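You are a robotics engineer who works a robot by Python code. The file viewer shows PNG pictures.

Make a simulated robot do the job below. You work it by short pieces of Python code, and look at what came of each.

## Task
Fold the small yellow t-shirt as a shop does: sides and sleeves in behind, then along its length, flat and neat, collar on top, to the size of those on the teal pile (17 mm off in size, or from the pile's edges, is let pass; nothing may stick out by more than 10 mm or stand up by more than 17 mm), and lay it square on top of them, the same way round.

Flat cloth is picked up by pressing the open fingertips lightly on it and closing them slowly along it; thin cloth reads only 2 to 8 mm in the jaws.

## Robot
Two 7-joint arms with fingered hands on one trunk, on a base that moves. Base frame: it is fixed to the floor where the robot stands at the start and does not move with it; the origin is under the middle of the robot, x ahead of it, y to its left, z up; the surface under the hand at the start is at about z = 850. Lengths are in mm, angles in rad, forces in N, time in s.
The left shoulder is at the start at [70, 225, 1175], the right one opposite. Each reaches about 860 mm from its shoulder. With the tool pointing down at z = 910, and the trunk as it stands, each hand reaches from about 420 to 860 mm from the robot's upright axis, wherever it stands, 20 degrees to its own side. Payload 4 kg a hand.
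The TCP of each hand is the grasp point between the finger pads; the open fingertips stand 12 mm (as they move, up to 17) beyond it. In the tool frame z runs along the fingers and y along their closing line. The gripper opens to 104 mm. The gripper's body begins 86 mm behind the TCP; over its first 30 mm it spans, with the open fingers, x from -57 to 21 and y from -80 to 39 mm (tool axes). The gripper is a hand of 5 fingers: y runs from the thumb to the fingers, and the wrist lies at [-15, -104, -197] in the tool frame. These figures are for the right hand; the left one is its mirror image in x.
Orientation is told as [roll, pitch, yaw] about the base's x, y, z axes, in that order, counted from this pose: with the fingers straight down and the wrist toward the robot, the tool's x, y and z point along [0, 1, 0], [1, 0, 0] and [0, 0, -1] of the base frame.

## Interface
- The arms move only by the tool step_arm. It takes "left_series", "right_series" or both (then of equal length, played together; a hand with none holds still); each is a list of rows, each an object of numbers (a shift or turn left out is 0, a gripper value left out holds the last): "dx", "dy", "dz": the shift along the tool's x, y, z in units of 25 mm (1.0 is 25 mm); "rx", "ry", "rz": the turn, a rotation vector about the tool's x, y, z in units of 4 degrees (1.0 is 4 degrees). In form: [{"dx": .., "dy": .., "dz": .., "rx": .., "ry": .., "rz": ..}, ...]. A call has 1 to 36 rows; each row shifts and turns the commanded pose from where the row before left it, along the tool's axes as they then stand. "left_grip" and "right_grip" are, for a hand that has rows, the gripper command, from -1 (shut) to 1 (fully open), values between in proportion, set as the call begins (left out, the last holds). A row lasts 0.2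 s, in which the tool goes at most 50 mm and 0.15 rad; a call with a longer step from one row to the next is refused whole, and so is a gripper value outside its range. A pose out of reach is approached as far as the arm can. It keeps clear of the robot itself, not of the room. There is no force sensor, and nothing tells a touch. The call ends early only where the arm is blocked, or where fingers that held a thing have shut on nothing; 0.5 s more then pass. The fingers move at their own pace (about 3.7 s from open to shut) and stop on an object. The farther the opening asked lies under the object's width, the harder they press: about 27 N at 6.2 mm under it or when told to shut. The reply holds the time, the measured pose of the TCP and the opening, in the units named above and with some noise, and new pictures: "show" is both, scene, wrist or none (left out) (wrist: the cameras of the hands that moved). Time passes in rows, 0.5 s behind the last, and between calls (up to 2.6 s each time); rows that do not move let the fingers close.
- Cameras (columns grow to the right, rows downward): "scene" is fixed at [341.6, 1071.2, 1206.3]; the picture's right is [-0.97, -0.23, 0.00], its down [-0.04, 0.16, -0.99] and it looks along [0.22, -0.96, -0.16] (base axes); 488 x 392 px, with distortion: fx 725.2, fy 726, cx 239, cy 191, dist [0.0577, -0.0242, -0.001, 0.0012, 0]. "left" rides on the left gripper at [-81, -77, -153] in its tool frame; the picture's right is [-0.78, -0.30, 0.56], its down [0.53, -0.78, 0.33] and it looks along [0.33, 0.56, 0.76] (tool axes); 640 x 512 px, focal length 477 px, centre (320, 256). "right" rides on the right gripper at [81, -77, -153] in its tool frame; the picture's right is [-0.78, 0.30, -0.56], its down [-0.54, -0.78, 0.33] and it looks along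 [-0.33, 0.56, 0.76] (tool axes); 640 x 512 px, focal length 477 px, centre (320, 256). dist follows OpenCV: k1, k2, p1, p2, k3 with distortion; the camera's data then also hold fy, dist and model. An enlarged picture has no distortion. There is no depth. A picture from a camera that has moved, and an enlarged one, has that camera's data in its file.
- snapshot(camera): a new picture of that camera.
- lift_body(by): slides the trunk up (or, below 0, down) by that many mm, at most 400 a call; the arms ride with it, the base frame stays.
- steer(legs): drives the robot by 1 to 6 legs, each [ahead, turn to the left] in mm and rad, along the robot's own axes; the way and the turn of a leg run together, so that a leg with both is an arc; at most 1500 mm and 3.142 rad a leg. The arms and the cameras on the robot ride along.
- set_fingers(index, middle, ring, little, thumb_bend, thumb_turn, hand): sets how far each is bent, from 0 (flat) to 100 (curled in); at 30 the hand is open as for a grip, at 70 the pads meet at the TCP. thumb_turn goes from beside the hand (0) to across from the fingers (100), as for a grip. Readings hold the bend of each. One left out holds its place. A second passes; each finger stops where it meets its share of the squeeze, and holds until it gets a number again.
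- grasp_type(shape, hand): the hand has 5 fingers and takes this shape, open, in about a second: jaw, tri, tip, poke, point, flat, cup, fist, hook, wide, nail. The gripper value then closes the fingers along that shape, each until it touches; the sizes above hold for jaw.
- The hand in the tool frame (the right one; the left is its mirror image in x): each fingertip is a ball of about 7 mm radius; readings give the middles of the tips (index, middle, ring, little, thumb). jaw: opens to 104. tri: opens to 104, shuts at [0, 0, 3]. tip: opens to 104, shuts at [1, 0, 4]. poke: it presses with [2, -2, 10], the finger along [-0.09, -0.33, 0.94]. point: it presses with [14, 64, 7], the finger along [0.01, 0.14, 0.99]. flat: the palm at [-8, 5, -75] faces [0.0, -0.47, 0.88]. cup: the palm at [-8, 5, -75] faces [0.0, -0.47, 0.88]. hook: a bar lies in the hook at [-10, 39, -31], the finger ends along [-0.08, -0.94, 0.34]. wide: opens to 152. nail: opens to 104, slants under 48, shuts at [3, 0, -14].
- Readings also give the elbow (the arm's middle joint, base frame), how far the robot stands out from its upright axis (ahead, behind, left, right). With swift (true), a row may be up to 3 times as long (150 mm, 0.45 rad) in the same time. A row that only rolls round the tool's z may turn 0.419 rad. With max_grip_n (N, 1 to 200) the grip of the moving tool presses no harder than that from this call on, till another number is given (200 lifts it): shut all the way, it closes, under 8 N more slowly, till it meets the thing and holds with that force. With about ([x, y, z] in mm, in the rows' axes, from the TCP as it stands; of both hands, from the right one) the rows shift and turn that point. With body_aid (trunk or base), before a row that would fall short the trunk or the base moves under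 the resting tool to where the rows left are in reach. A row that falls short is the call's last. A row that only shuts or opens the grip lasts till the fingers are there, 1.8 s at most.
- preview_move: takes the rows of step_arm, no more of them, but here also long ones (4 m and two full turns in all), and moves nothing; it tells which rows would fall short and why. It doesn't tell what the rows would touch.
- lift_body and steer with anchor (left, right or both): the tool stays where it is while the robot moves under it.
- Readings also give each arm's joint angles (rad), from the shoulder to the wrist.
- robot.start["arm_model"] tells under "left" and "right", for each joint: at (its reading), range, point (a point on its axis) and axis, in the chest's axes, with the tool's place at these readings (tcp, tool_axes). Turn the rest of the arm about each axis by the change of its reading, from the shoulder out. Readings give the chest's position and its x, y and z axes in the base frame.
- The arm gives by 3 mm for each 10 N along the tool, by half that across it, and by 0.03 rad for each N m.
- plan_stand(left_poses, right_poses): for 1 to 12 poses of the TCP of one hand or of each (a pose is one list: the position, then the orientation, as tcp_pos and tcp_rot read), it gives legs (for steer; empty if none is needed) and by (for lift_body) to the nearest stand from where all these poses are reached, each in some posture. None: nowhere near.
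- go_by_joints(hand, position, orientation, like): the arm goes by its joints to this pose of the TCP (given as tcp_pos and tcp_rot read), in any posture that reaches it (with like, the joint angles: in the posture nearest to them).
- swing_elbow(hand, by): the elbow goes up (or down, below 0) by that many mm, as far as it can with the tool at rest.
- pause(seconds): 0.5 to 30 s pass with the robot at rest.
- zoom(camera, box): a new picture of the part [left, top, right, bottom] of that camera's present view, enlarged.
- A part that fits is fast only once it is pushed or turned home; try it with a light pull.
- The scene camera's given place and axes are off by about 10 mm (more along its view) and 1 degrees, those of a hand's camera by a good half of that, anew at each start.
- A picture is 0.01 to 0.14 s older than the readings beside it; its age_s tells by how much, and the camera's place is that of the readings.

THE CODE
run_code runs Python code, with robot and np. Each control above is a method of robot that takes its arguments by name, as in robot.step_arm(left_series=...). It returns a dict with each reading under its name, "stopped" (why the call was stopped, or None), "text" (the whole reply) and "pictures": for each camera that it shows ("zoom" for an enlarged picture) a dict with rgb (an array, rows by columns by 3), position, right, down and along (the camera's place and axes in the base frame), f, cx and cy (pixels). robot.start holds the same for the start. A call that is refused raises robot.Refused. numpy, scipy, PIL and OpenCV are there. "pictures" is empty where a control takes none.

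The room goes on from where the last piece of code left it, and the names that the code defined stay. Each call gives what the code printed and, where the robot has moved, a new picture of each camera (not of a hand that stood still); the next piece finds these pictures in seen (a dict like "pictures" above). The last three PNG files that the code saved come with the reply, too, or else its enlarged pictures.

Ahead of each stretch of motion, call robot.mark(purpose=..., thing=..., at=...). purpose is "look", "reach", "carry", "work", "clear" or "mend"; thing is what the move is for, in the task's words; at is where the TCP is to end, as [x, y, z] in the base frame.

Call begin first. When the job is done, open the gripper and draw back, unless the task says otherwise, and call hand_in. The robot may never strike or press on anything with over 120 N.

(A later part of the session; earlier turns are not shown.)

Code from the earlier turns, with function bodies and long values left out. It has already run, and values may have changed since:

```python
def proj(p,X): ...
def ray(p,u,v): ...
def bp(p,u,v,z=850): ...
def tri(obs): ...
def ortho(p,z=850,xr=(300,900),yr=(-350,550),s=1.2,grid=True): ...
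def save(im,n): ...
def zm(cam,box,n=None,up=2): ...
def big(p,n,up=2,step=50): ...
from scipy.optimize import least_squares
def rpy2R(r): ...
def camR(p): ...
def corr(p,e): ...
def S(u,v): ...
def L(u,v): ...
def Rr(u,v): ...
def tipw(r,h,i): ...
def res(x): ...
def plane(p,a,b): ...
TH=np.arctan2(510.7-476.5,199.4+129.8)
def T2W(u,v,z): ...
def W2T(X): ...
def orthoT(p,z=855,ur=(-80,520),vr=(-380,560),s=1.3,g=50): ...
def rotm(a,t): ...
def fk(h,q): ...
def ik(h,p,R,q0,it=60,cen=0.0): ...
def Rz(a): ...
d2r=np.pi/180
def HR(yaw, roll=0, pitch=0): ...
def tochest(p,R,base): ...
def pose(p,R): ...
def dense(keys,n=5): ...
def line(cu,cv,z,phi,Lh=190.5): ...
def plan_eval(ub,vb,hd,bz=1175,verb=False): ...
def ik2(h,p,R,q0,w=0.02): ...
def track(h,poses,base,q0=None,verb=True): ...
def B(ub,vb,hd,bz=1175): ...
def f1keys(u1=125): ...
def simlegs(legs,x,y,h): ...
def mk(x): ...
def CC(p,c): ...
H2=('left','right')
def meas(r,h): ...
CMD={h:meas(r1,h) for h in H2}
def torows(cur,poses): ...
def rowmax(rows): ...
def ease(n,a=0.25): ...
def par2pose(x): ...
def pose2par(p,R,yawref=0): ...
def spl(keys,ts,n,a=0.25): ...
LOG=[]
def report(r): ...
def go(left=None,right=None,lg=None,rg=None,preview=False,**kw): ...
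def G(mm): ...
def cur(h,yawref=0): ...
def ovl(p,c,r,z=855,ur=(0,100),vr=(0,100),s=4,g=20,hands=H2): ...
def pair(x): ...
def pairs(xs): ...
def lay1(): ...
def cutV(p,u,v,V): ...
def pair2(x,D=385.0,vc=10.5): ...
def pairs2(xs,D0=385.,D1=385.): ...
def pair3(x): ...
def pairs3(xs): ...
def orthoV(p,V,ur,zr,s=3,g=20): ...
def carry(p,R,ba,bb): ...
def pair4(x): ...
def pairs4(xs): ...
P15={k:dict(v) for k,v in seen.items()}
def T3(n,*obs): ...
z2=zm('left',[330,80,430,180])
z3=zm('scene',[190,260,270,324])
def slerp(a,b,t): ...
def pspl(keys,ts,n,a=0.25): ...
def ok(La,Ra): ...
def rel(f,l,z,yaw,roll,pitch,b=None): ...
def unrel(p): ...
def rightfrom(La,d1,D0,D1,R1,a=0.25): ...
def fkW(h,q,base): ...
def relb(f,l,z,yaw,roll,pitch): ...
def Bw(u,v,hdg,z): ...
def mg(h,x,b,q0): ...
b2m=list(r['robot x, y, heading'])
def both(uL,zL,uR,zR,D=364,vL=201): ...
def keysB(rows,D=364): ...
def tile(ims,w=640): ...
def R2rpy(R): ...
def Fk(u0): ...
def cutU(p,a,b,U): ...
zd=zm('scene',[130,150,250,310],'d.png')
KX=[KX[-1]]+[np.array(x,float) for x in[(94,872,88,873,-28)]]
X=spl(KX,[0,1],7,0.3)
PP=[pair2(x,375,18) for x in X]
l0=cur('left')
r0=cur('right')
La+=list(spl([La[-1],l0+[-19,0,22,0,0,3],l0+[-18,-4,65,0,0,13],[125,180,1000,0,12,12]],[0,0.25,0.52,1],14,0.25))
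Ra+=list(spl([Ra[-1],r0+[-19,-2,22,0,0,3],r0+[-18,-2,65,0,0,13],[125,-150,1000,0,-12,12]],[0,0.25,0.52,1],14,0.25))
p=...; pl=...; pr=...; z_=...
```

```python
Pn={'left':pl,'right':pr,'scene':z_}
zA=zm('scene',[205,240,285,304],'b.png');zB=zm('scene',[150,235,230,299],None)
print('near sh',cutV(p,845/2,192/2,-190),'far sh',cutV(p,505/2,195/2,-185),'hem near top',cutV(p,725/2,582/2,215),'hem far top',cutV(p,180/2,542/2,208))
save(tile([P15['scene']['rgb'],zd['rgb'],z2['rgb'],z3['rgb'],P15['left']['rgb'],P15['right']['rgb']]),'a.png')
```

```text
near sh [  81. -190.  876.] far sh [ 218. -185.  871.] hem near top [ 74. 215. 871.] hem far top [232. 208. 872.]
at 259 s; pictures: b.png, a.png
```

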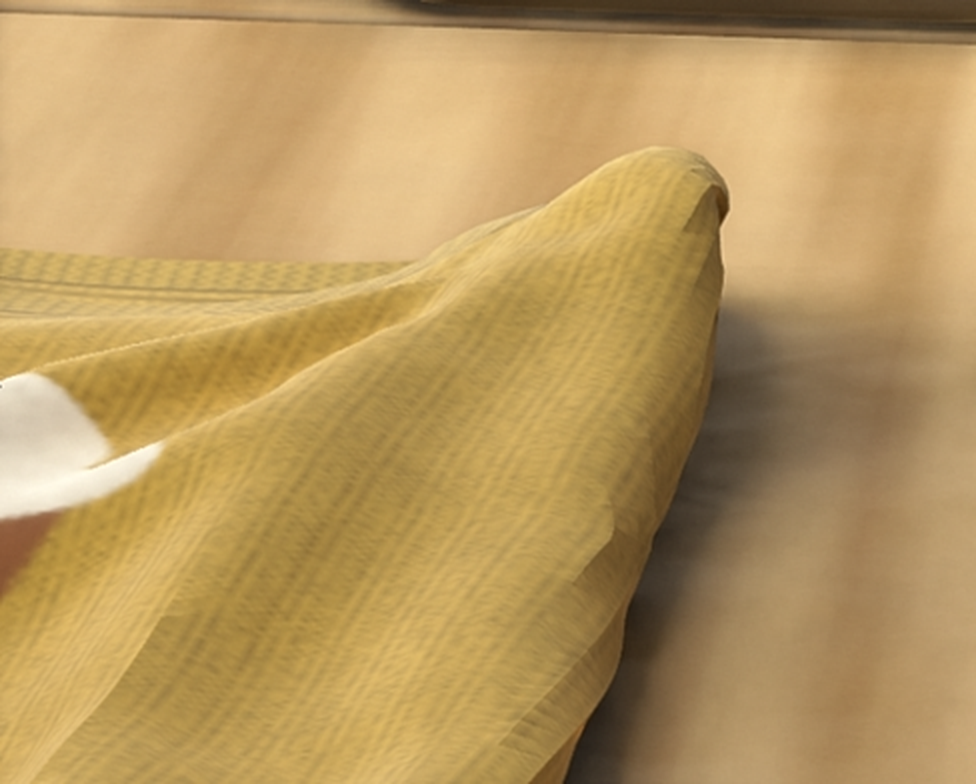

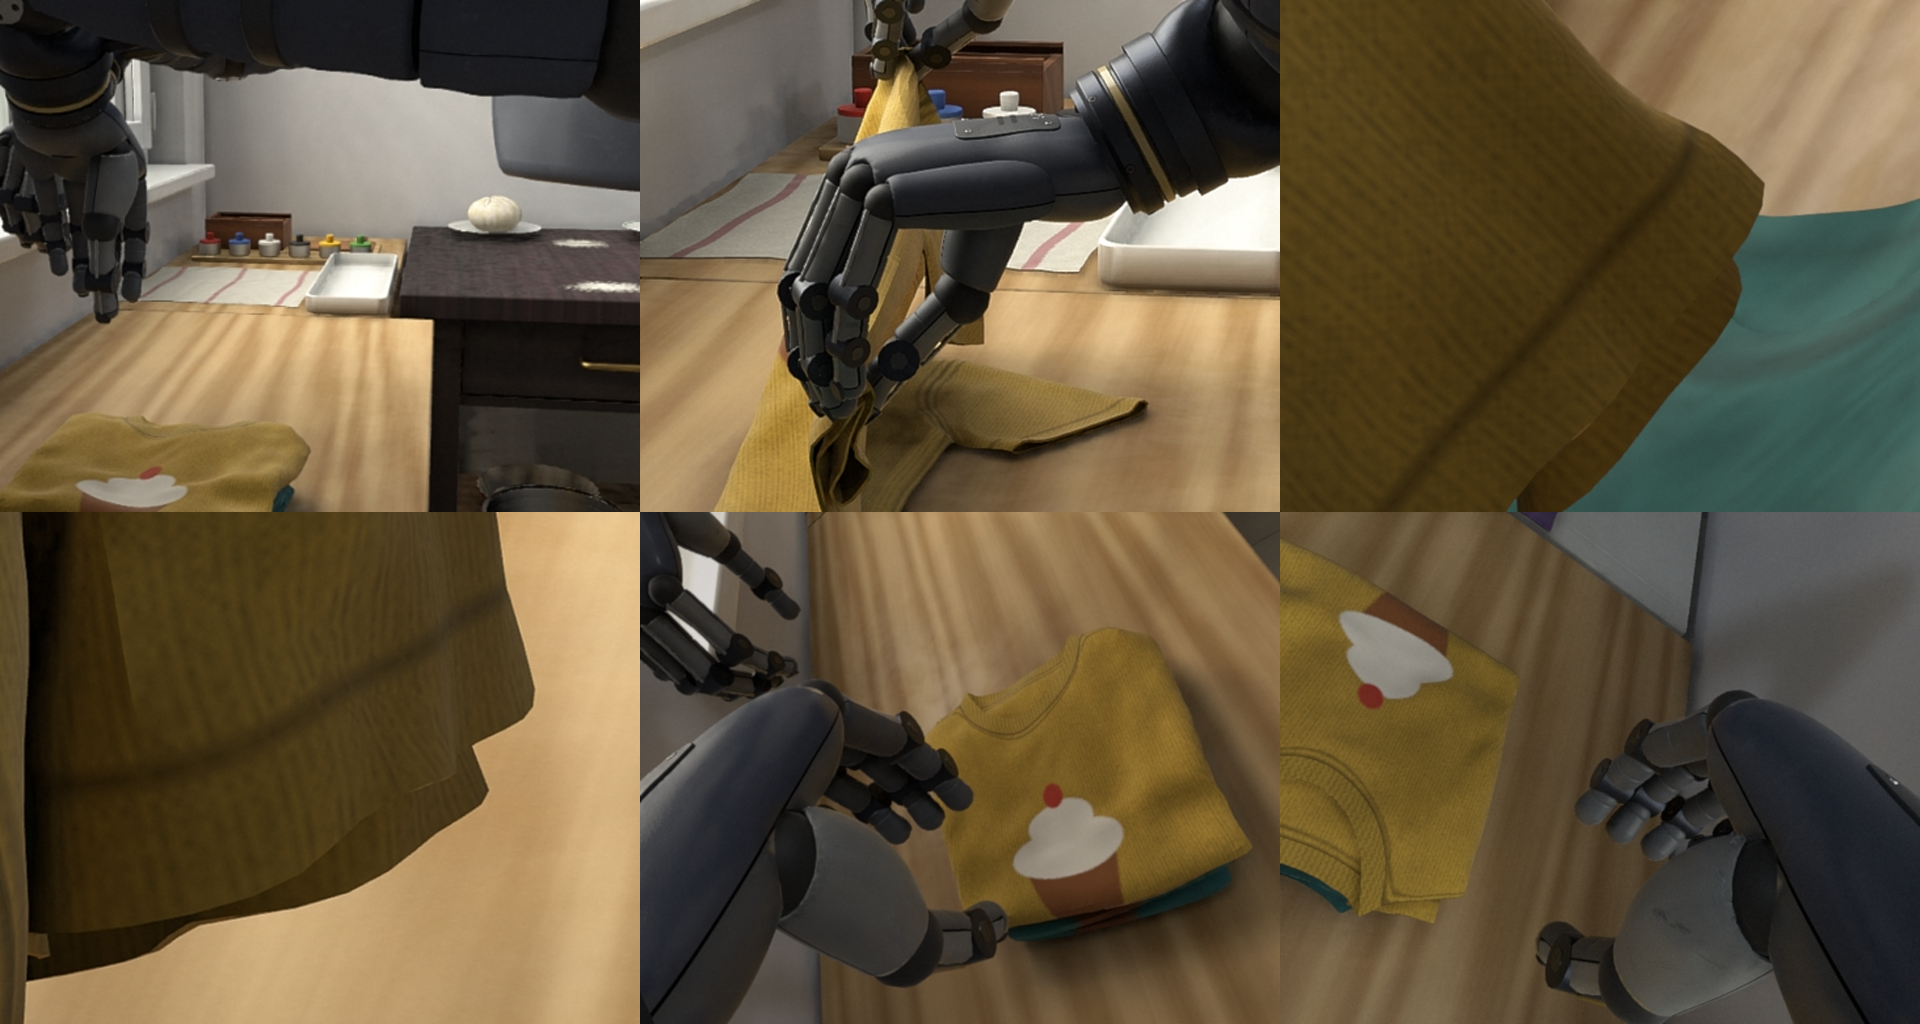

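```python
robot.mark(purpose='work',thing='yellow t-shirt: press the side folds flat',at=T2W(0,180,850).tolist())
for h in H2:
    r=robot.grasp_type(shape='flat',hand=h)
LOG.append(r);report(r)
for h in H2: print(h,r[h+'_bend'],r[h+'_fingertips'])
z_=zm('scene',[60,100,330,330],'z.png')
```

```text
t 260.3 stopped None
left meas [124.8 179.6 999.5  -0.1  12.   11.9] meas-cmd [-0.2 -0.4 -0.5 -0.1 -0.  -0.1] open 0.0 q [1.68, 0.46, -1.78, 1.74, 1.16, -1.44, 1.25]
right meas [ 125.1 -150.1  998.     0.1  -11.7   12.2] meas-cmd [ 0.1 -0.1 -2.   0.1  0.3  0.2] open 96.0 q [1.76, 0.82, -1.9, 1.86, 1.17, -1.29, 1.03]
left [0.0, 0.0, 0.0, 5.0, 70.0, 0.0] [[-11.7, 95.6, -23.9], [10.8, 106.7, -19.5], [32.8, 97.7, -24.2], [54.0, 72.6, -30.9], [-40.1, 56.9, -47.2]]
right [6.0, 5.0, 2.0, 8.0, 34.0, 18.0] [[11.3, 90.8, -18.8], [-11.4, 99.0, -12.1], [-32.2, 95.3, -22.1], [-53.7, 70.8, -31.2], [46.0, 53.2, -44.8]]
at 260 s; pictures: scene, right, left, z.png
```

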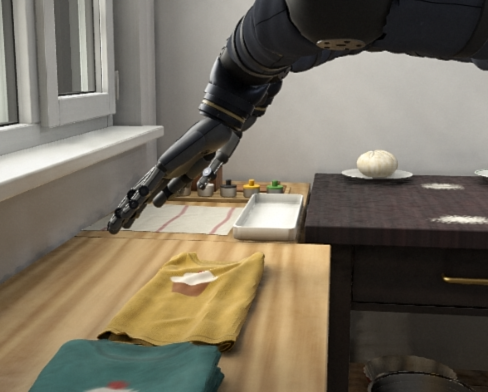

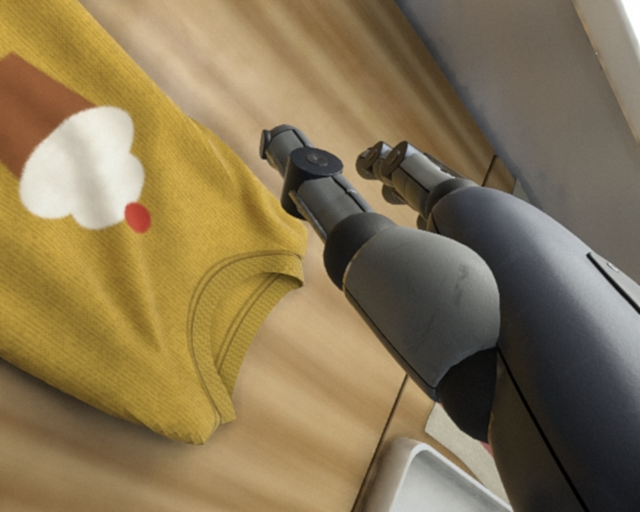

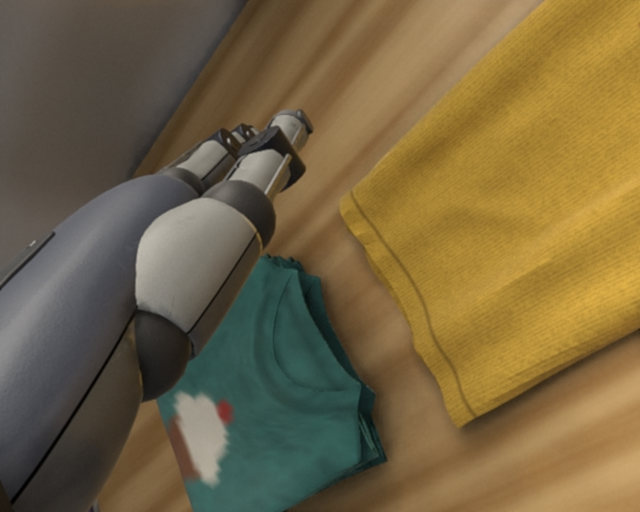

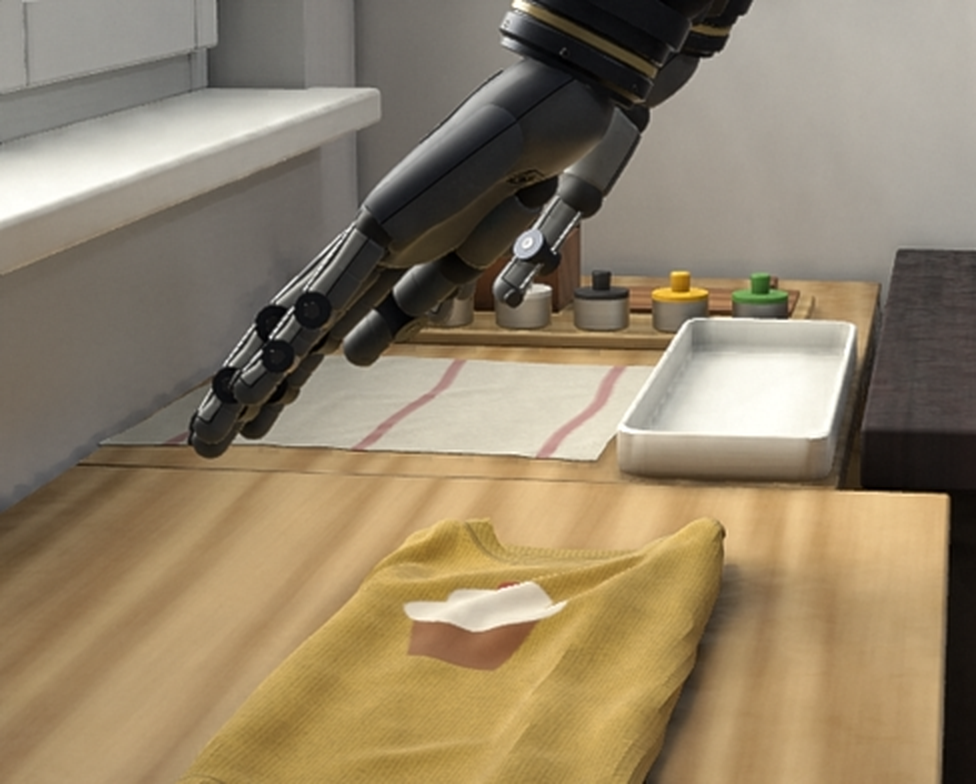

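```python
def fl(u,v,z): return np.array([u,v,z,0,0,-16.])
ZP=810.5
La=list(spl([cur('left'),fl(20,174,875),fl(10,172,ZP+12)],[0,0.72,1],12,0.25))+[fl(10,172,ZP+5),fl(10,172,ZP+1),fl(10,172,ZP)]
Ra=list(spl([cur('right'),fl(20,-152,875),fl(8,-152,ZP+13)],[0,0.72,1],12,0.25))+[fl(8,-152,ZP+6),fl(8,-152,ZP+2),fl(8,-152,ZP+1)]
r=LOG[-1];b=(b2m[0],b2m[1],b2m[2],r['chest position'][2])
for h,P_ in(('left',La),('right',Ra)):
    q,o=track(h,[par2pose(x) for x in P_[::2]],b,np.array(r[h+'_joint angles']),verb=False);print(h,np.round([x[2] for x in o],2),q.round(2))
if ok(La,Ra):
    r=go(La,Ra);z_=zm('scene',[70,200,400,392],'z.png')
    for h in H2: print(h,r[h+'_bend'],[W2T(tipw(r,h,i)).round(1).tolist() for i in range(5)])
```

```text
left [0.57 0.51 0.31 0.27 0.33 0.4  0.43 0.44] [ 0.98  0.59 -1.92  2.07 -0.14 -1.5   1.88]
right [0.63 0.41 0.22 0.19 0.25 0.31 0.34 0.35] [ 1.02  1.08 -1.98  2.16 -0.3  -1.12  1.91]
left 15 [27.623  0.112]
right 15 [27.419  0.112]
t 263.8 stopped None
left meas [  9.9 171.5 810.8  -0.1   0.1 -16.2] meas-cmd [-0.1 -0.5  0.3 -0.1  0.1 -0.2] open 0.0 q [1.2, 0.51, -2.16, 2.1, -0.04, -1.53, 2.08]
right meas [   7.1 -152.1  811.3    0.1   -0.1  -15.9] meas-cmd [-0.9 -0.1 -0.2  0.1 -0.1  0.1] open 0.0 q [1.13, 1.06, -2.1, 2.19, -0.29, -1.15, 1.95]
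left [0.0, 0.0, 0.0, 3.0, 70.0, 0.0] [[96.4, 158.8, 862.1], [106.3, 182.7, 861.5], [97.6, 203.7, 861.5], [70.8, 226.0, 862.9], [51.3, 131.2, 871.9]]
right [0.0, 0.0, 0.0, 0.0, 32.0, 0.0] [[92.7, -140.2, 862.1], [103.7, -162.9, 860.8], [94.1, -185.2, 860.7], [71.6, -206.3, 866.7], [49.3, -111.8, 872.3]]
at 264 s; pictures: scene, right, left, z.png
```

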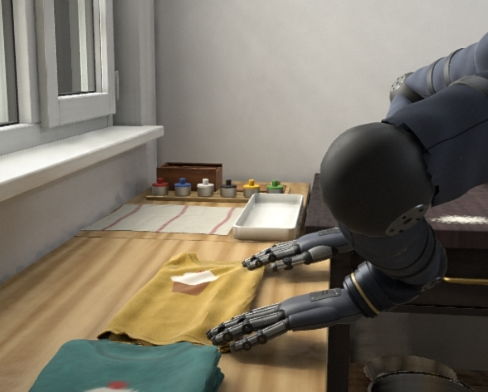

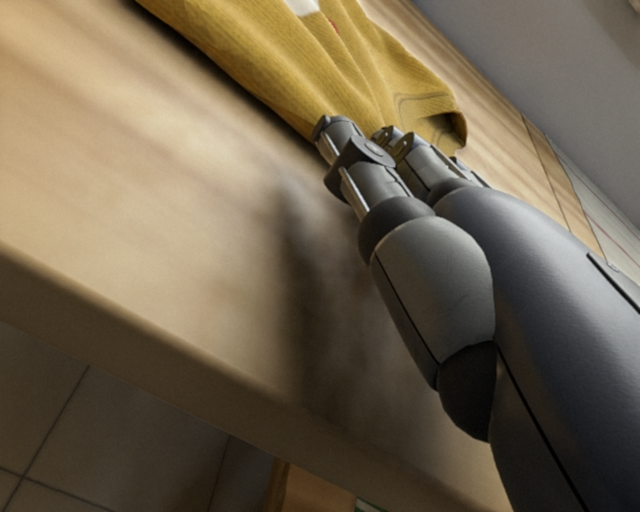

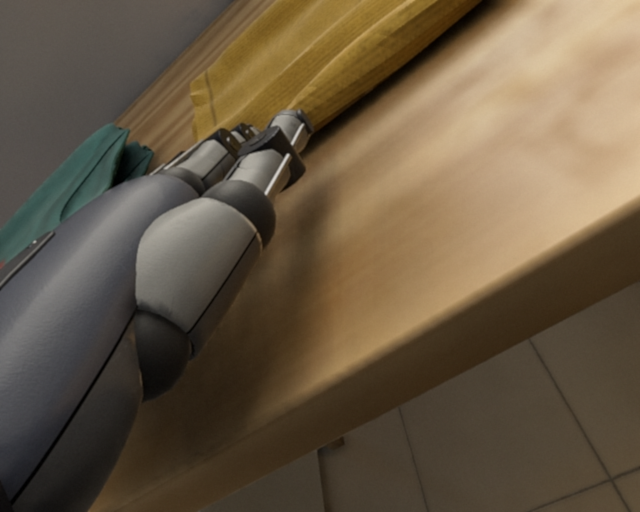

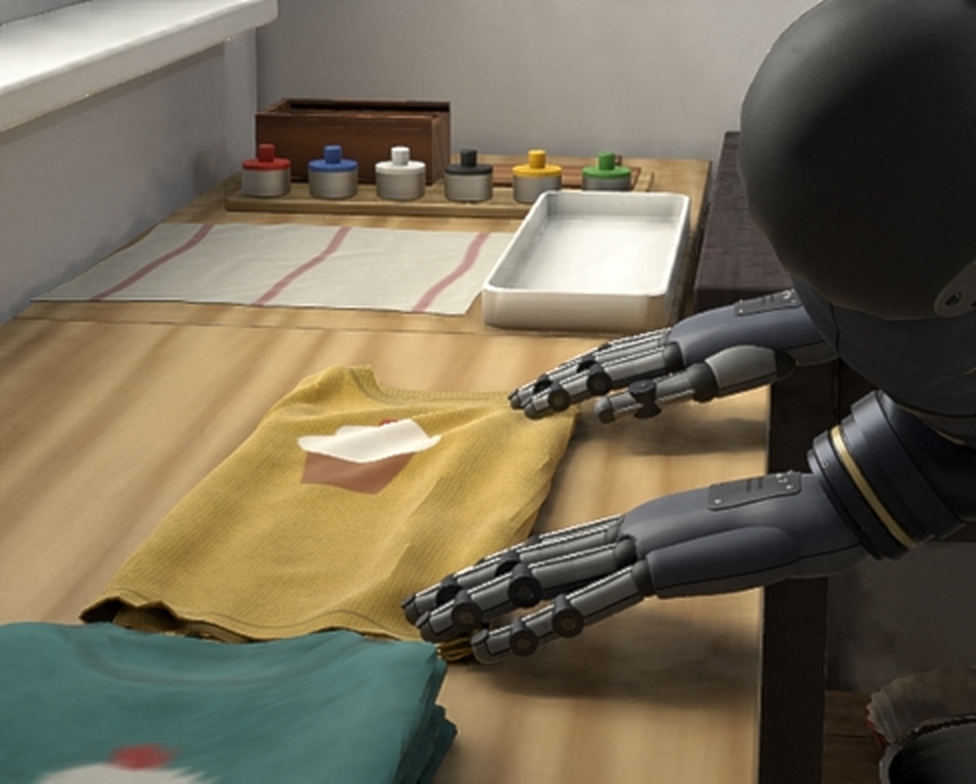

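```python
La=[fl(10,172,ZP-2),fl(10,172,ZP-3.5),fl(10,172,ZP-3.5)];Ra=[fl(8,-152,ZP-1),fl(8,-152,ZP-3),fl(8,-152,ZP-3)]
r=go(La,Ra)
La=[fl(10,172,ZP+8),fl(10,168,ZP+26),fl(10,150,ZP+38),fl(9,122,ZP+40),fl(8,104,ZP+36),fl(8,100,ZP+30)];Ra=[fl(8,-152,ZP+8),fl(8,-148,ZP+26),fl(8,-132,ZP+38),fl(8,-104,ZP+40),fl(7,-86,ZP+36),fl(7,-82,ZP+32)]
r=go(La,Ra);z_=zm('scene',[70,210,290,385],'z.png');p=CC(z_,'scene')
```

```text
t 265.0 stopped None
left meas [  9.6 171.1 808.7  -0.1   0.1 -16.8] meas-cmd [-0.4 -0.9  1.7 -0.1  0.1 -0.8] open 96.0 q [1.19, 0.5, -2.17, 2.09, -0.06, -1.54, 2.08]
right meas [   7.3 -151.8  809.3    0.1   -0.1  -16.5] meas-cmd [-0.7  0.2  1.8  0.1 -0.1 -0.5] open 0.0 q [1.11, 1.06, -2.1, 2.18, -0.31, -1.16, 1.96]
t 266.6 stopped None
left meas [  7.8  99.2 840.3  -0.3   0.2 -15.8] meas-cmd [-0.2 -0.8 -0.2 -0.3  0.2  0.2] open 96.0 q [1.21, 0.3, -2.05, 2.06, 0.12, -1.66, 2.04]
right meas [  5.7 -81.5 841.9   0.1  -0.2 -15.6] meas-cmd [-1.3  0.5 -0.6  0.1 -0.2  0.4] open 0.0 q [1.17, 0.87, -2.06, 2.27, -0.13, -1.39, 1.9]
at 267 s; pictures: scene, right, left, z.png
```

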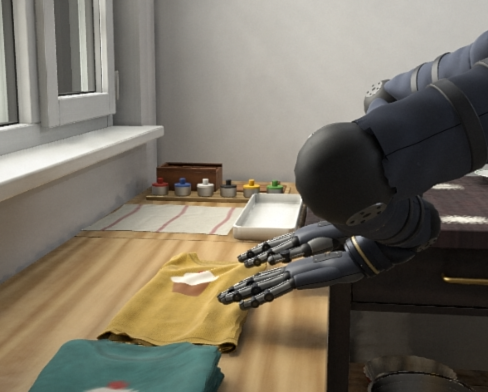

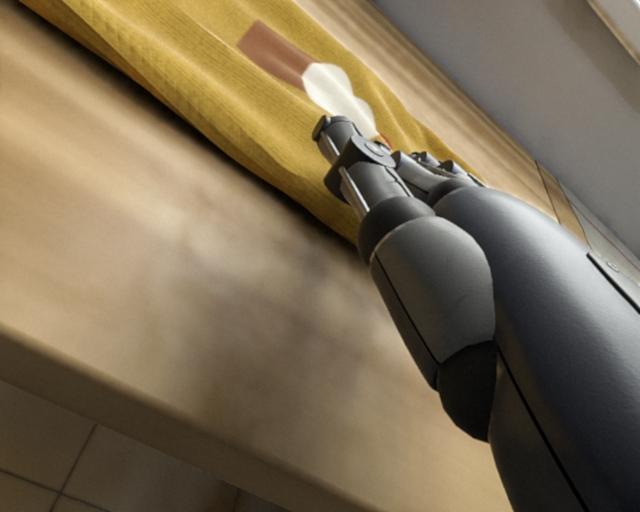

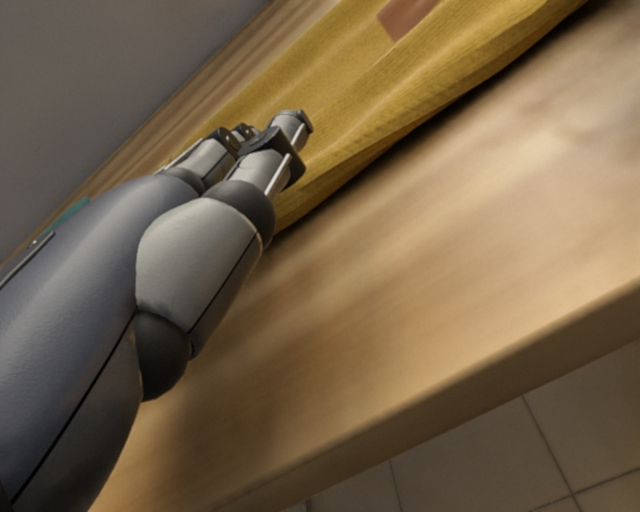

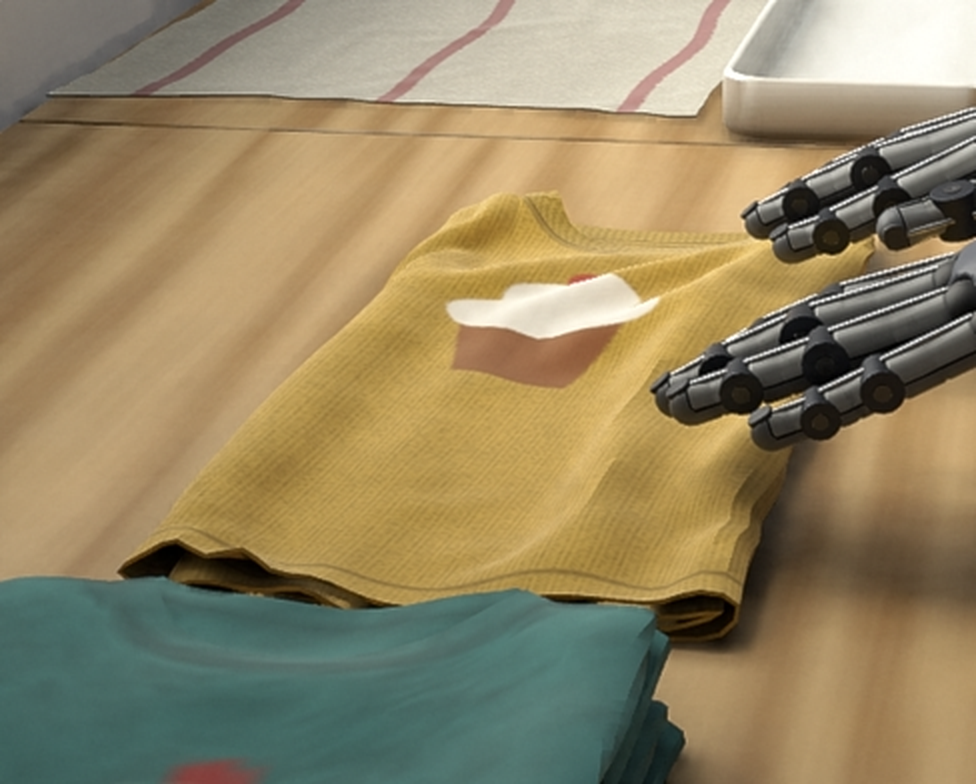

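```python
def pat(a0,a1,zp,n=6,h=34):
    # from the present pose a0 over to a1=(u,v), press, and rise again
    top=fl(a1[0],a1[1],zp+h-8)
    rows=list(spl([a0,(a0+top)/2+[0,0,8,0,0,0],top],[0,0.5,1],n,0.3))
    return rows+[fl(*a1,zp+10),fl(*a1,zp+3),fl(*a1,zp),fl(*a1,zp),fl(*a1,zp+10),fl(*a1,zp+28)]
ZQ=807.5
La=pat(cur('left'),(-9,100),ZQ,2);Ra=pat(cur('right'),(-11,-82),ZQ+1.5,2)
La+=pat(La[-1],(155,100),ZQ,8);Ra+=pat(Ra[-1],(149,-82),ZQ+2,8)
if ok(La,Ra):
    r=go(La,Ra);z_=zm('scene',[70,210,290,385],'z.png');p=CC(z_,'scene')
```

```text
left 22 [29.144  0.   ]
right 22 [28.43  0.  ]
t 271.4 stopped None
left meas [154.7  99.4 835.8  -0.3   0.1 -15.9] meas-cmd [-0.3 -0.6  0.3 -0.3  0.1  0.1] open 0.0 q [1.29, 0.3, -1.96, 1.65, 0.24, -1.24, 1.87]
right meas [148.  -81.8 835.9   0.1  -0.1 -15.6] meas-cmd [-1.   0.2 -1.6  0.1 -0.1  0.4] open 0.0 q [1.27, 0.74, -1.95, 1.85, 0.1, -1.04, 1.8]
at 271 s; pictures: scene, right, left, z.png
```

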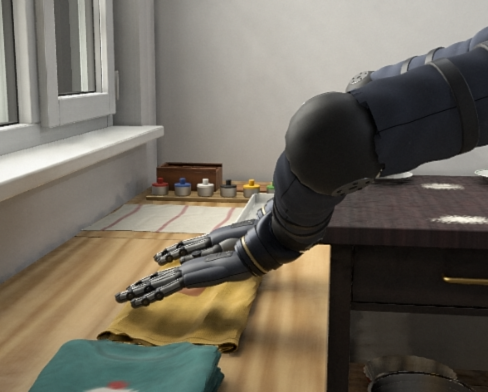

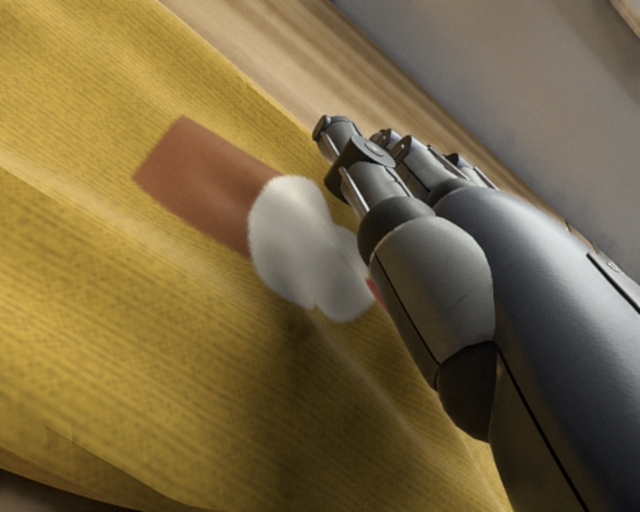

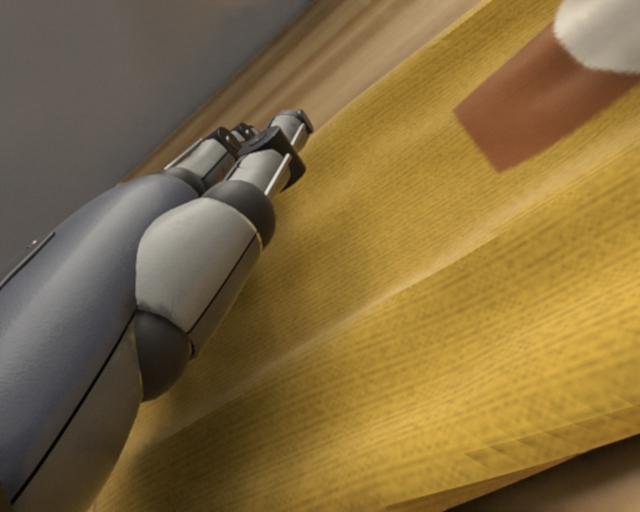

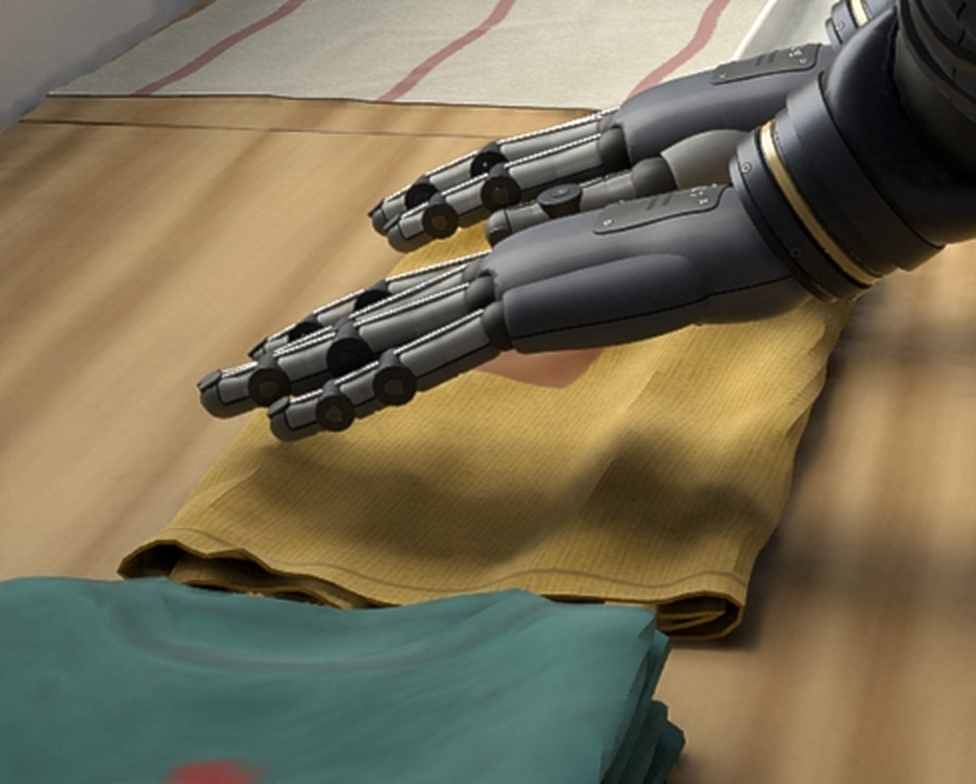

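```python
La=pat(cur('left'),(150,172),ZQ,4);Ra=pat(cur('right'),(142,-153),ZQ+1,4)
La+=list(spl([La[-1],[135,175,900,-3,0,-10],[115,175,1000,-12,0,0]],[0,0.42,1],10,0.3));Ra+=list(spl([Ra[-1],[140,-158,900,3,0,-10],[135,-165,1000,12,0,0]],[0,0.42,1],10,0.3))
if ok(La,Ra):
    r=go(La,Ra);z_=zm('scene',[70,210,290,385],'z.png');p=CC(z_,'scene')
    save(orthoT(p,z=860,ur=(40,290),vr=(-240,260),s=1.9,g=20),'a.png')
```

```text
left 20 [25.89   0.058]
right 20 [25.663  0.058]
t 275.7 stopped None
left meas [115.  174.  999.8 -12.2   0.    0.1] meas-cmd [ 0.  -1.  -0.2 -0.2  0.   0.1] open 96.0 q [1.76, 0.65, -1.9, 1.99, 0.97, -1.08, 1.34]
right meas [ 135.3 -164.8  998.4   12.3    0.2    0.3] meas-cmd [ 0.3  0.2 -1.6  0.3  0.2  0.3] open 0.0 q [1.9, 1.03, -2.09, 1.94, 1.14, -0.82, 0.9]
at 276 s; pictures: scene, right, left, z.png, a.png
```

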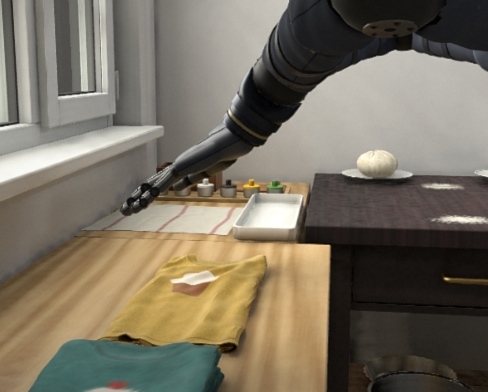

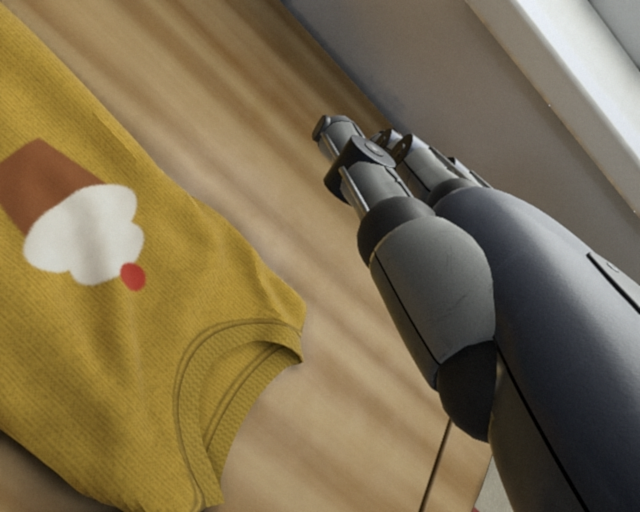

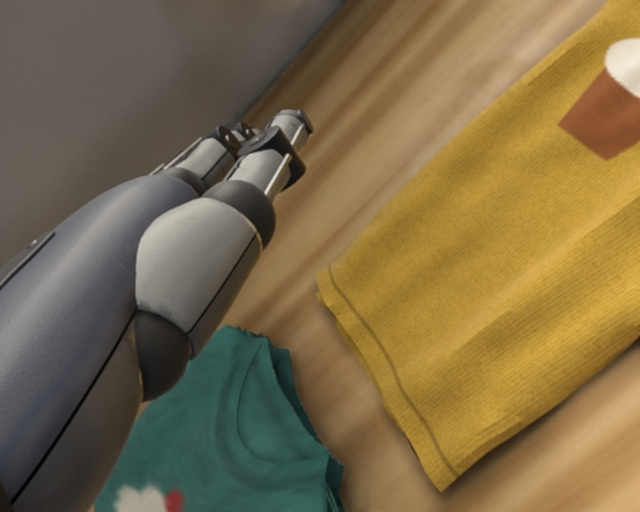

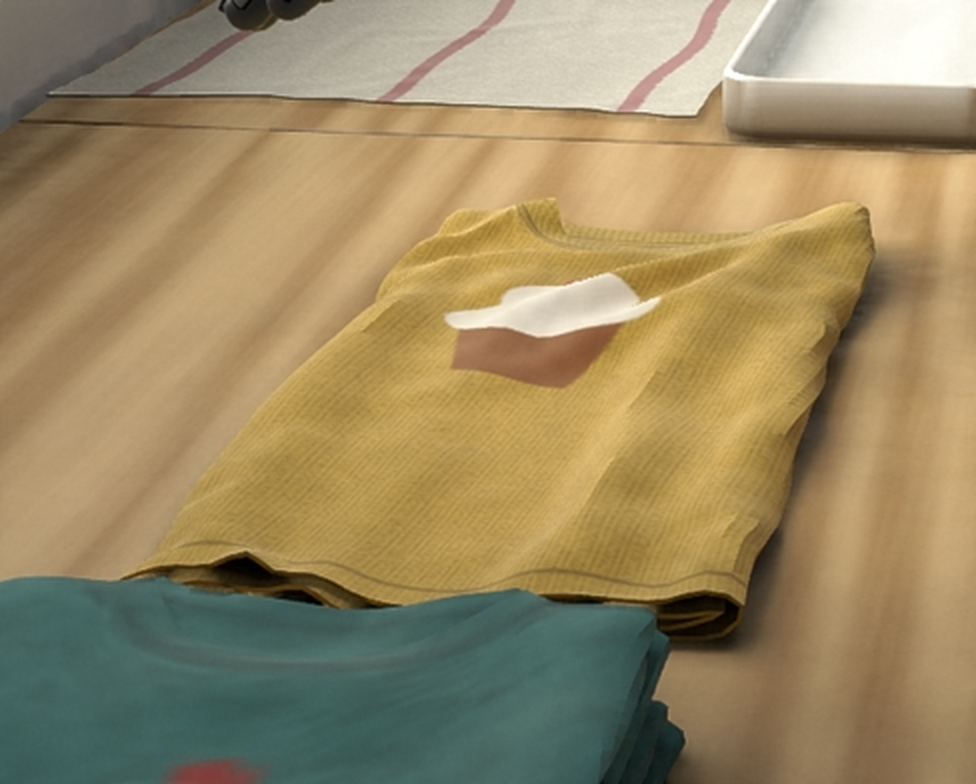

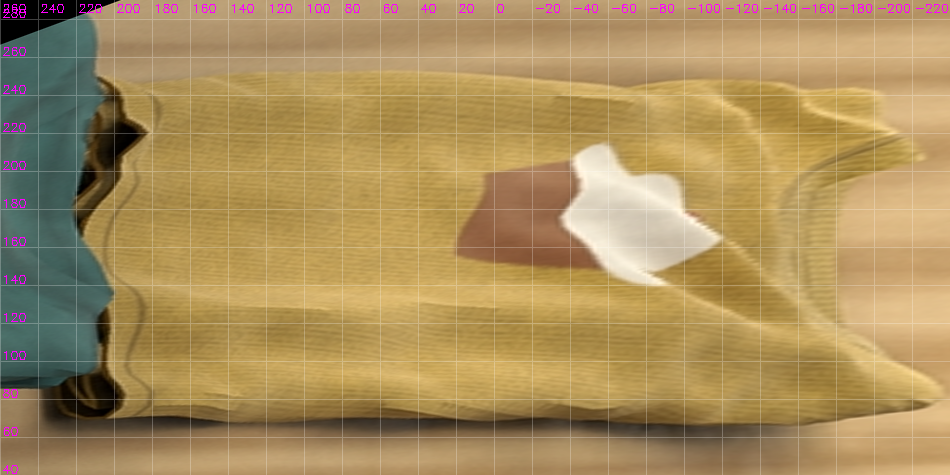

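```python
DW=138.
def pair5(x):
    cu,cv,z,pit,dv,dz=x;out=[]
    for sg,yaw in((-1,-90),(1,90)):
        out.append(np.array([cu+sg*DW/2,cv+sg*dv/2,z+sg*dz/2,yaw,0,sg*pit]))
    return out
path=[[159.5,8,864,0,0,0],[161,120,915,10,0,0],[163,240,925,20,0,0],[165,350,935,25,0,0],[165.5,459,908,30,0,0],[165.5,481,940,25,0,0]]
PL=[par2pose(pair5(x)[0]) for x in path];PR=[par2pose(pair5(x)[1]) for x in path]
qL0=np.array([x for x in LOG if abs(x['t']-72.1)<0.1][0]['left_joint angles']);qR0=np.array([x for x in LOG if abs(x['t']-72.1)<0.1][0]['right_joint angles']);print(qL0,qR0)
res=[]
for bu in(-350,-310,-275):
  for bv in(200,260,320):
    for hg in(0,12,25):
      for bz in(1230,1320):
        b=Bw(bu,bv,hg,bz);m=[]
        for h,P_,q0 in(('left',PL,qL0),('right',PR,qR0)):
            q,o=track(h,[P_[0]]+P_,b,q0,verb=False);m.append([x[2] if x[0]<1 and x[1]<0.02 else -x[0]/100 for x in o[1:]])
        res.append((round(min(min(m[0]),min(m[1])),2),bu,bv,hg,bz,np.round(m,2).tolist()))
res.sort(reverse=True)
for x in res[:12]: print(x)
def tp(p_): return p_[0].tolist()+R2rpy(p_[1])
print(robot.plan_stand(left_poses=[tp(x) for x in PL],right_poses=[tp(x) for x in PR])['text'])
```

```text
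[ 1.082  0.286 -1.827  1.81   0.923 -0.682  0.129] [ 0.967  0.71  -1.44   1.546  1.669 -0.85  -0.977]
(np.float64(0.07), -275, 320, 0, 1230, [[0.07, 0.53, 0.5, 0.42, 0.55, 0.48], [0.83, 0.8, 0.7, 0.57, 0.15, 0.16]])
(np.float64(0.05), -310, 320, 0, 1230, [[0.05, 0.52, 0.62, 0.54, 0.61, 0.6], [0.76, 0.77, 0.7, 0.52, 0.06, 0.06]])
(np.float64(0.03), -275, 320, 0, 1320, [[0.03, 0.51, 0.68, 0.61, 0.64, 0.66], [0.88, 0.93, 0.82, 0.54, 0.08, 0.11]])
(np.float64(0.03), -275, 260, 12, 1230, [[0.03, 0.47, 0.61, 0.59, 0.66, 0.69], [0.82, 0.66, 0.74, 0.65, 0.28, 0.28]])
(np.float64(0.0), -275, 260, 12, 1320, [[0.0, 0.46, 0.79, 0.77, 0.71, 0.76], [0.8, 0.79, 0.85, 0.68, 0.21, 0.23]])
(np.float64(-0.01), -275, 200, 12, 1230, [[0.22, 0.64, 0.57, 0.63, 0.59, 0.62], [0.79, 0.68, 0.74, 0.53, -0.01, 0.0]])
(np.float64(-0.01), -310, 260, 12, 1230, [[-0.01, 0.44, 0.74, 0.72, 0.65, 0.69], [0.82, 0.81, 0.73, 0.65, 0.21, 0.22]])
(np.float64(-0.03), -275, 200, 25, 1230, [[-0.03, 0.39, 0.74, 0.83, 0.64, 0.61], [0.66, 0.5, 0.66, 0.69, 0.45, 0.45]])
(np.float64(-0.05), -310, 320, 0, 1320, [[-0.03, 0.49, 0.8, 0.72, 0.65, 0.71], [0.83, 0.89, 0.82, 0.48, -0.05, -0.02]])
(np.float64(-0.06), -275, 200, 25, 1320, [[-0.06, 0.38, 0.7, 0.87, 0.61, 0.61], [0.64, 0.64, 0.77, 0.77, 0.38, 0.4]])
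(np.float64(-0.08), -310, 260, 12, 1320, [[-0.08, 0.42, 0.79, 0.9, 0.7, 0.75], [0.81, 0.94, 0.85, 0.63, 0.09, 0.14]])
(np.float64(-0.09), -275, 260, 0, 1230, [[0.27, 0.64, 0.44, 0.43, 0.51, 0.55], [0.9, 0.83, 0.72, 0.4, -0.09, -0.09]])
legs: [[0.0, 0.321], [237.2, 0.0], [0.0, 0.202]]
by: -100.0
at 276 s; pictures: scene
```

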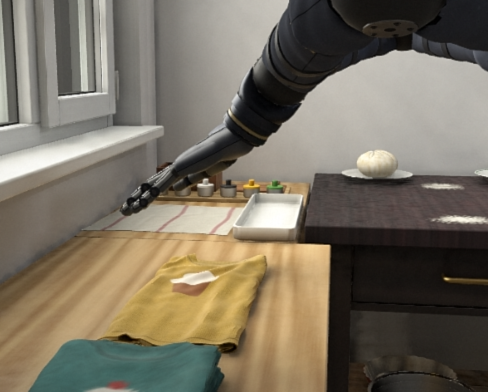

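```python
path=[[159.5,8,864,0,0,0],[161,120,915,8,0,0],[163,240,925,14,0,0],[165,350,935,18,0,0],[165.5,459,908,24,0,0],[165.5,479,940,16,0,0]]
PL=[par2pose(pair5(x)[0]) for x in path];PR=[par2pose(pair5(x)[1]) for x in path]
res=[]
for bu in(-290,-265):
  for bv,hg in((180,16),(200,12),(200,16),(225,8),(225,12),(250,4),(250,8),(280,0)):
      for bz in(1170,1230):
        b=Bw(bu,bv,hg,bz);m=[]
        for h,P_,q0 in(('left',PL,qL0),('right',PR,qR0)):
            q,o=track(h,[P_[0]]+P_,b,q0,verb=False);m.append([x[2] if x[0]<1 and x[1]<0.02 else -x[0]/100 for x in o[1:]])
        res.append((round(float(min(min(m[0]),min(m[1]))),2),bu,bv,hg,bz,np.round(m,2).tolist()))
res.sort(reverse=True)
for x in res[:12]: print(x)
_,bu,bv,hg,bz,_m=res[0]
track('left',PL,Bw(bu,bv,hg,bz),qL0);track('right',PR,Bw(bu,bv,hg,bz),qR0);
```

```text
(0.21, -265, 180, 16, 1170, [[0.21, 0.61, 0.51, 0.56, 0.62, 0.65], [0.6, 0.55, 0.73, 0.67, 0.21, 0.26]])
(0.19, -265, 180, 16, 1230, [[0.21, 0.61, 0.57, 0.62, 0.69, 0.69], [0.69, 0.59, 0.77, 0.66, 0.19, 0.25]])
(0.17, -265, 200, 12, 1170, [[0.22, 0.6, 0.45, 0.48, 0.59, 0.65], [0.67, 0.59, 0.75, 0.62, 0.17, 0.22]])
(0.16, -290, 180, 16, 1170, [[0.19, 0.59, 0.6, 0.65, 0.64, 0.62], [0.7, 0.64, 0.76, 0.65, 0.16, 0.22]])
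(0.15, -265, 250, 8, 1230, [[0.15, 0.56, 0.5, 0.46, 0.65, 0.56], [0.85, 0.69, 0.79, 0.66, 0.23, 0.28]])
(0.15, -265, 250, 8, 1170, [[0.15, 0.56, 0.43, 0.39, 0.56, 0.5], [0.77, 0.64, 0.74, 0.67, 0.25, 0.29]])
(0.15, -265, 225, 12, 1230, [[0.15, 0.56, 0.54, 0.53, 0.7, 0.66], [0.77, 0.63, 0.76, 0.69, 0.25, 0.3]])
(0.15, -265, 225, 12, 1170, [[0.15, 0.55, 0.47, 0.46, 0.64, 0.6], [0.69, 0.59, 0.72, 0.69, 0.27, 0.31]])
(0.15, -265, 225, 8, 1170, [[0.22, 0.59, 0.41, 0.41, 0.57, 0.55], [0.74, 0.65, 0.74, 0.6, 0.15, 0.2]])
(0.15, -265, 200, 16, 1230, [[0.15, 0.55, 0.58, 0.61, 0.72, 0.72], [0.7, 0.58, 0.73, 0.72, 0.27, 0.33]])
(0.15, -265, 200, 16, 1170, [[0.15, 0.55, 0.51, 0.54, 0.65, 0.69], [0.62, 0.54, 0.7, 0.69, 0.29, 0.34]])
(0.14, -265, 200, 12, 1230, [[0.23, 0.63, 0.52, 0.55, 0.65, 0.7], [0.75, 0.64, 0.8, 0.62, 0.14, 0.2]])
left [ 90.   8. 864.] err 0.0 0.000 margin 0.21 [ 1.19 -0.19 -1.57  1.54  1.28 -0.99 -0.15] elbow [  48.  418. 1051.]
left [ 92. 120. 915.] err 0.0 0.000 margin 0.61 [ 1.19  0.21 -1.43  1.88  1.43 -0.97 -0.27] elbow [  20.  546. 1052.]
left [ 94. 240. 925.] err 0.0 0.000 margin 0.51 [ 1.09  0.58 -1.27  2.01  1.69 -0.99 -0.63] elbow [ -60.  645. 1042.]
left [ 96. 350. 935.] err 0.0 0.000 margin 0.56 [ 0.99  0.85 -1.1   1.96  1.99 -1.11 -0.99] elbow [-134.  697. 1050.]
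left [ 97. 459. 908.] err 0.0 0.000 margin 0.62 [ 0.85  1.   -0.98  1.72  2.24 -1.29 -1.4 ] elbow [-188.  715. 1051.]
left [ 96. 479. 940.] err 0.0 0.000 margin 0.65 [ 0.96  1.03 -0.98  1.77  2.16 -1.36 -1.27] elbow [-185.  723. 1074.]
right [228.   8. 864.] err 0.0 0.000 margin 0.60 [ 1.04  1.37 -1.32  1.91  1.92 -0.92 -0.98] elbow [  24. -304. 1132.]
right [230. 120. 915.] err 0.0 0.000 margin 0.55 [ 1.27  1.05 -1.35  1.97  1.63 -1.13 -0.44] elbow [ 108. -235. 1121.]
right [232. 240. 925.] err 0.0 0.000 margin 0.73 [ 1.39  0.64 -1.42  1.78  1.5  -1.25 -0.18] elbow [ 176. -115. 1122.]
right [234. 350. 935.] err 0.0 0.000 margin 0.67 [ 1.46  0.27 -1.45  1.45  1.49 -1.31 -0.12] elbow [ 192.    7. 1135.]
right [235. 459. 908.] err 0.1 0.000 margin 0.21 [ 1.49 -0.19 -1.57  0.83  1.56 -1.31 -0.28] elbow [ 148.  150. 1144.]
right [234. 479. 940.] err 0.0 0.000 margin 0.26 [ 1.54 -0.14 -1.56  0.91  1.63 -1.21 -0.26] elbow [ 157.  136. 1162.]
at 276 s; pictures: none, as the robot has not moved
```

```python
robot.mark(purpose='reach',thing='yellow t-shirt: middle of the strip, for the fold along its length',at=T2W(91,8,864).tolist())
for h in H2: r=robot.grasp_type(shape='jaw',hand=h)
La=list(spl([cur('left'),[40,120,1010,-55,0,0]],[0,1],9,0.3));Ra=list(spl([cur('right'),[70,-170,1010,45,0,0]],[0,1],9,0.3))
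tgt=Bw(-270,185,16,0)
sol=least_squares(lambda x:(simlegs([[35,x[0]],[x[1],x[2]]],*b2m)-np.array(tgt[:3]))*[1,1,300],[0.7,150,-0.4]).x
legs=[[35,float(sol[0])],[float(sol[1]),float(sol[2])]];print(legs)
if ok(La,Ra):
    r=go(La,Ra,G(48),G(48))
    r=robot.steer(legs=legs);print(r['stopped'])
    r=robot.pause(seconds=0.5);b3m=list(r['robot x, y, heading']);print(b3m,W2T([b3m[0],b3m[1],0]).round(1),(b3m[2]-TH)/d2r,r['chest position'])
    for h in H2: CMD[h]=carry(*CMD[h],b2m,b3m)
    LOG.append(r);report(r)
```

```text
[[35, 0.9164672044057356], [152.09891868915702, -0.638697655367996]]
left 9 [14.77   0.118]
right 9 [10.414  0.091]
t 279.9 stopped None
left meas [  40.1  119.3 1009.7  -55.1    0.1    0.2] meas-cmd [ 0.1 -0.7 -0.3 -0.1  0.1  0.2] open 47.9 q [1.82, 0.68, -1.93, 2.08, 1.29, -0.73, 0.6]
right meas [  70.2 -170.5 1009.1   44.9    0.4    0.4] meas-cmd [ 0.2 -0.5 -0.9 -0.1  0.4  0.4] open 47.0 q [1.97, 1.23, -2.11, 2.01, 1.67, -0.73, -0.07]
None
[205.7, 191.1, 0.383] [-270.2  185.2    0. ] 16.01320386752225 [209.2, 191.1, 1228.6]
t 285.4 stopped None
left meas [ 167.   346.3 1009.9  -38.9    0.1    0.2] meas-cmd [ 0.6  0.9 -0.1  0.1  0.1  0.2] open 47.9 q [1.82, 0.68, -1.92, 2.08, 1.29, -0.74, 0.6]
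right meas [ 276.2   76.4 1008.8   60.9    0.1    0.3] meas-cmd [ 1.3  1.6 -1.2 -0.1  0.1  0.3] open 47.0 q [1.97, 1.23, -2.11, 2.01, 1.66, -0.73, -0.05]
at 285 s; pictures: scene, right, left
```

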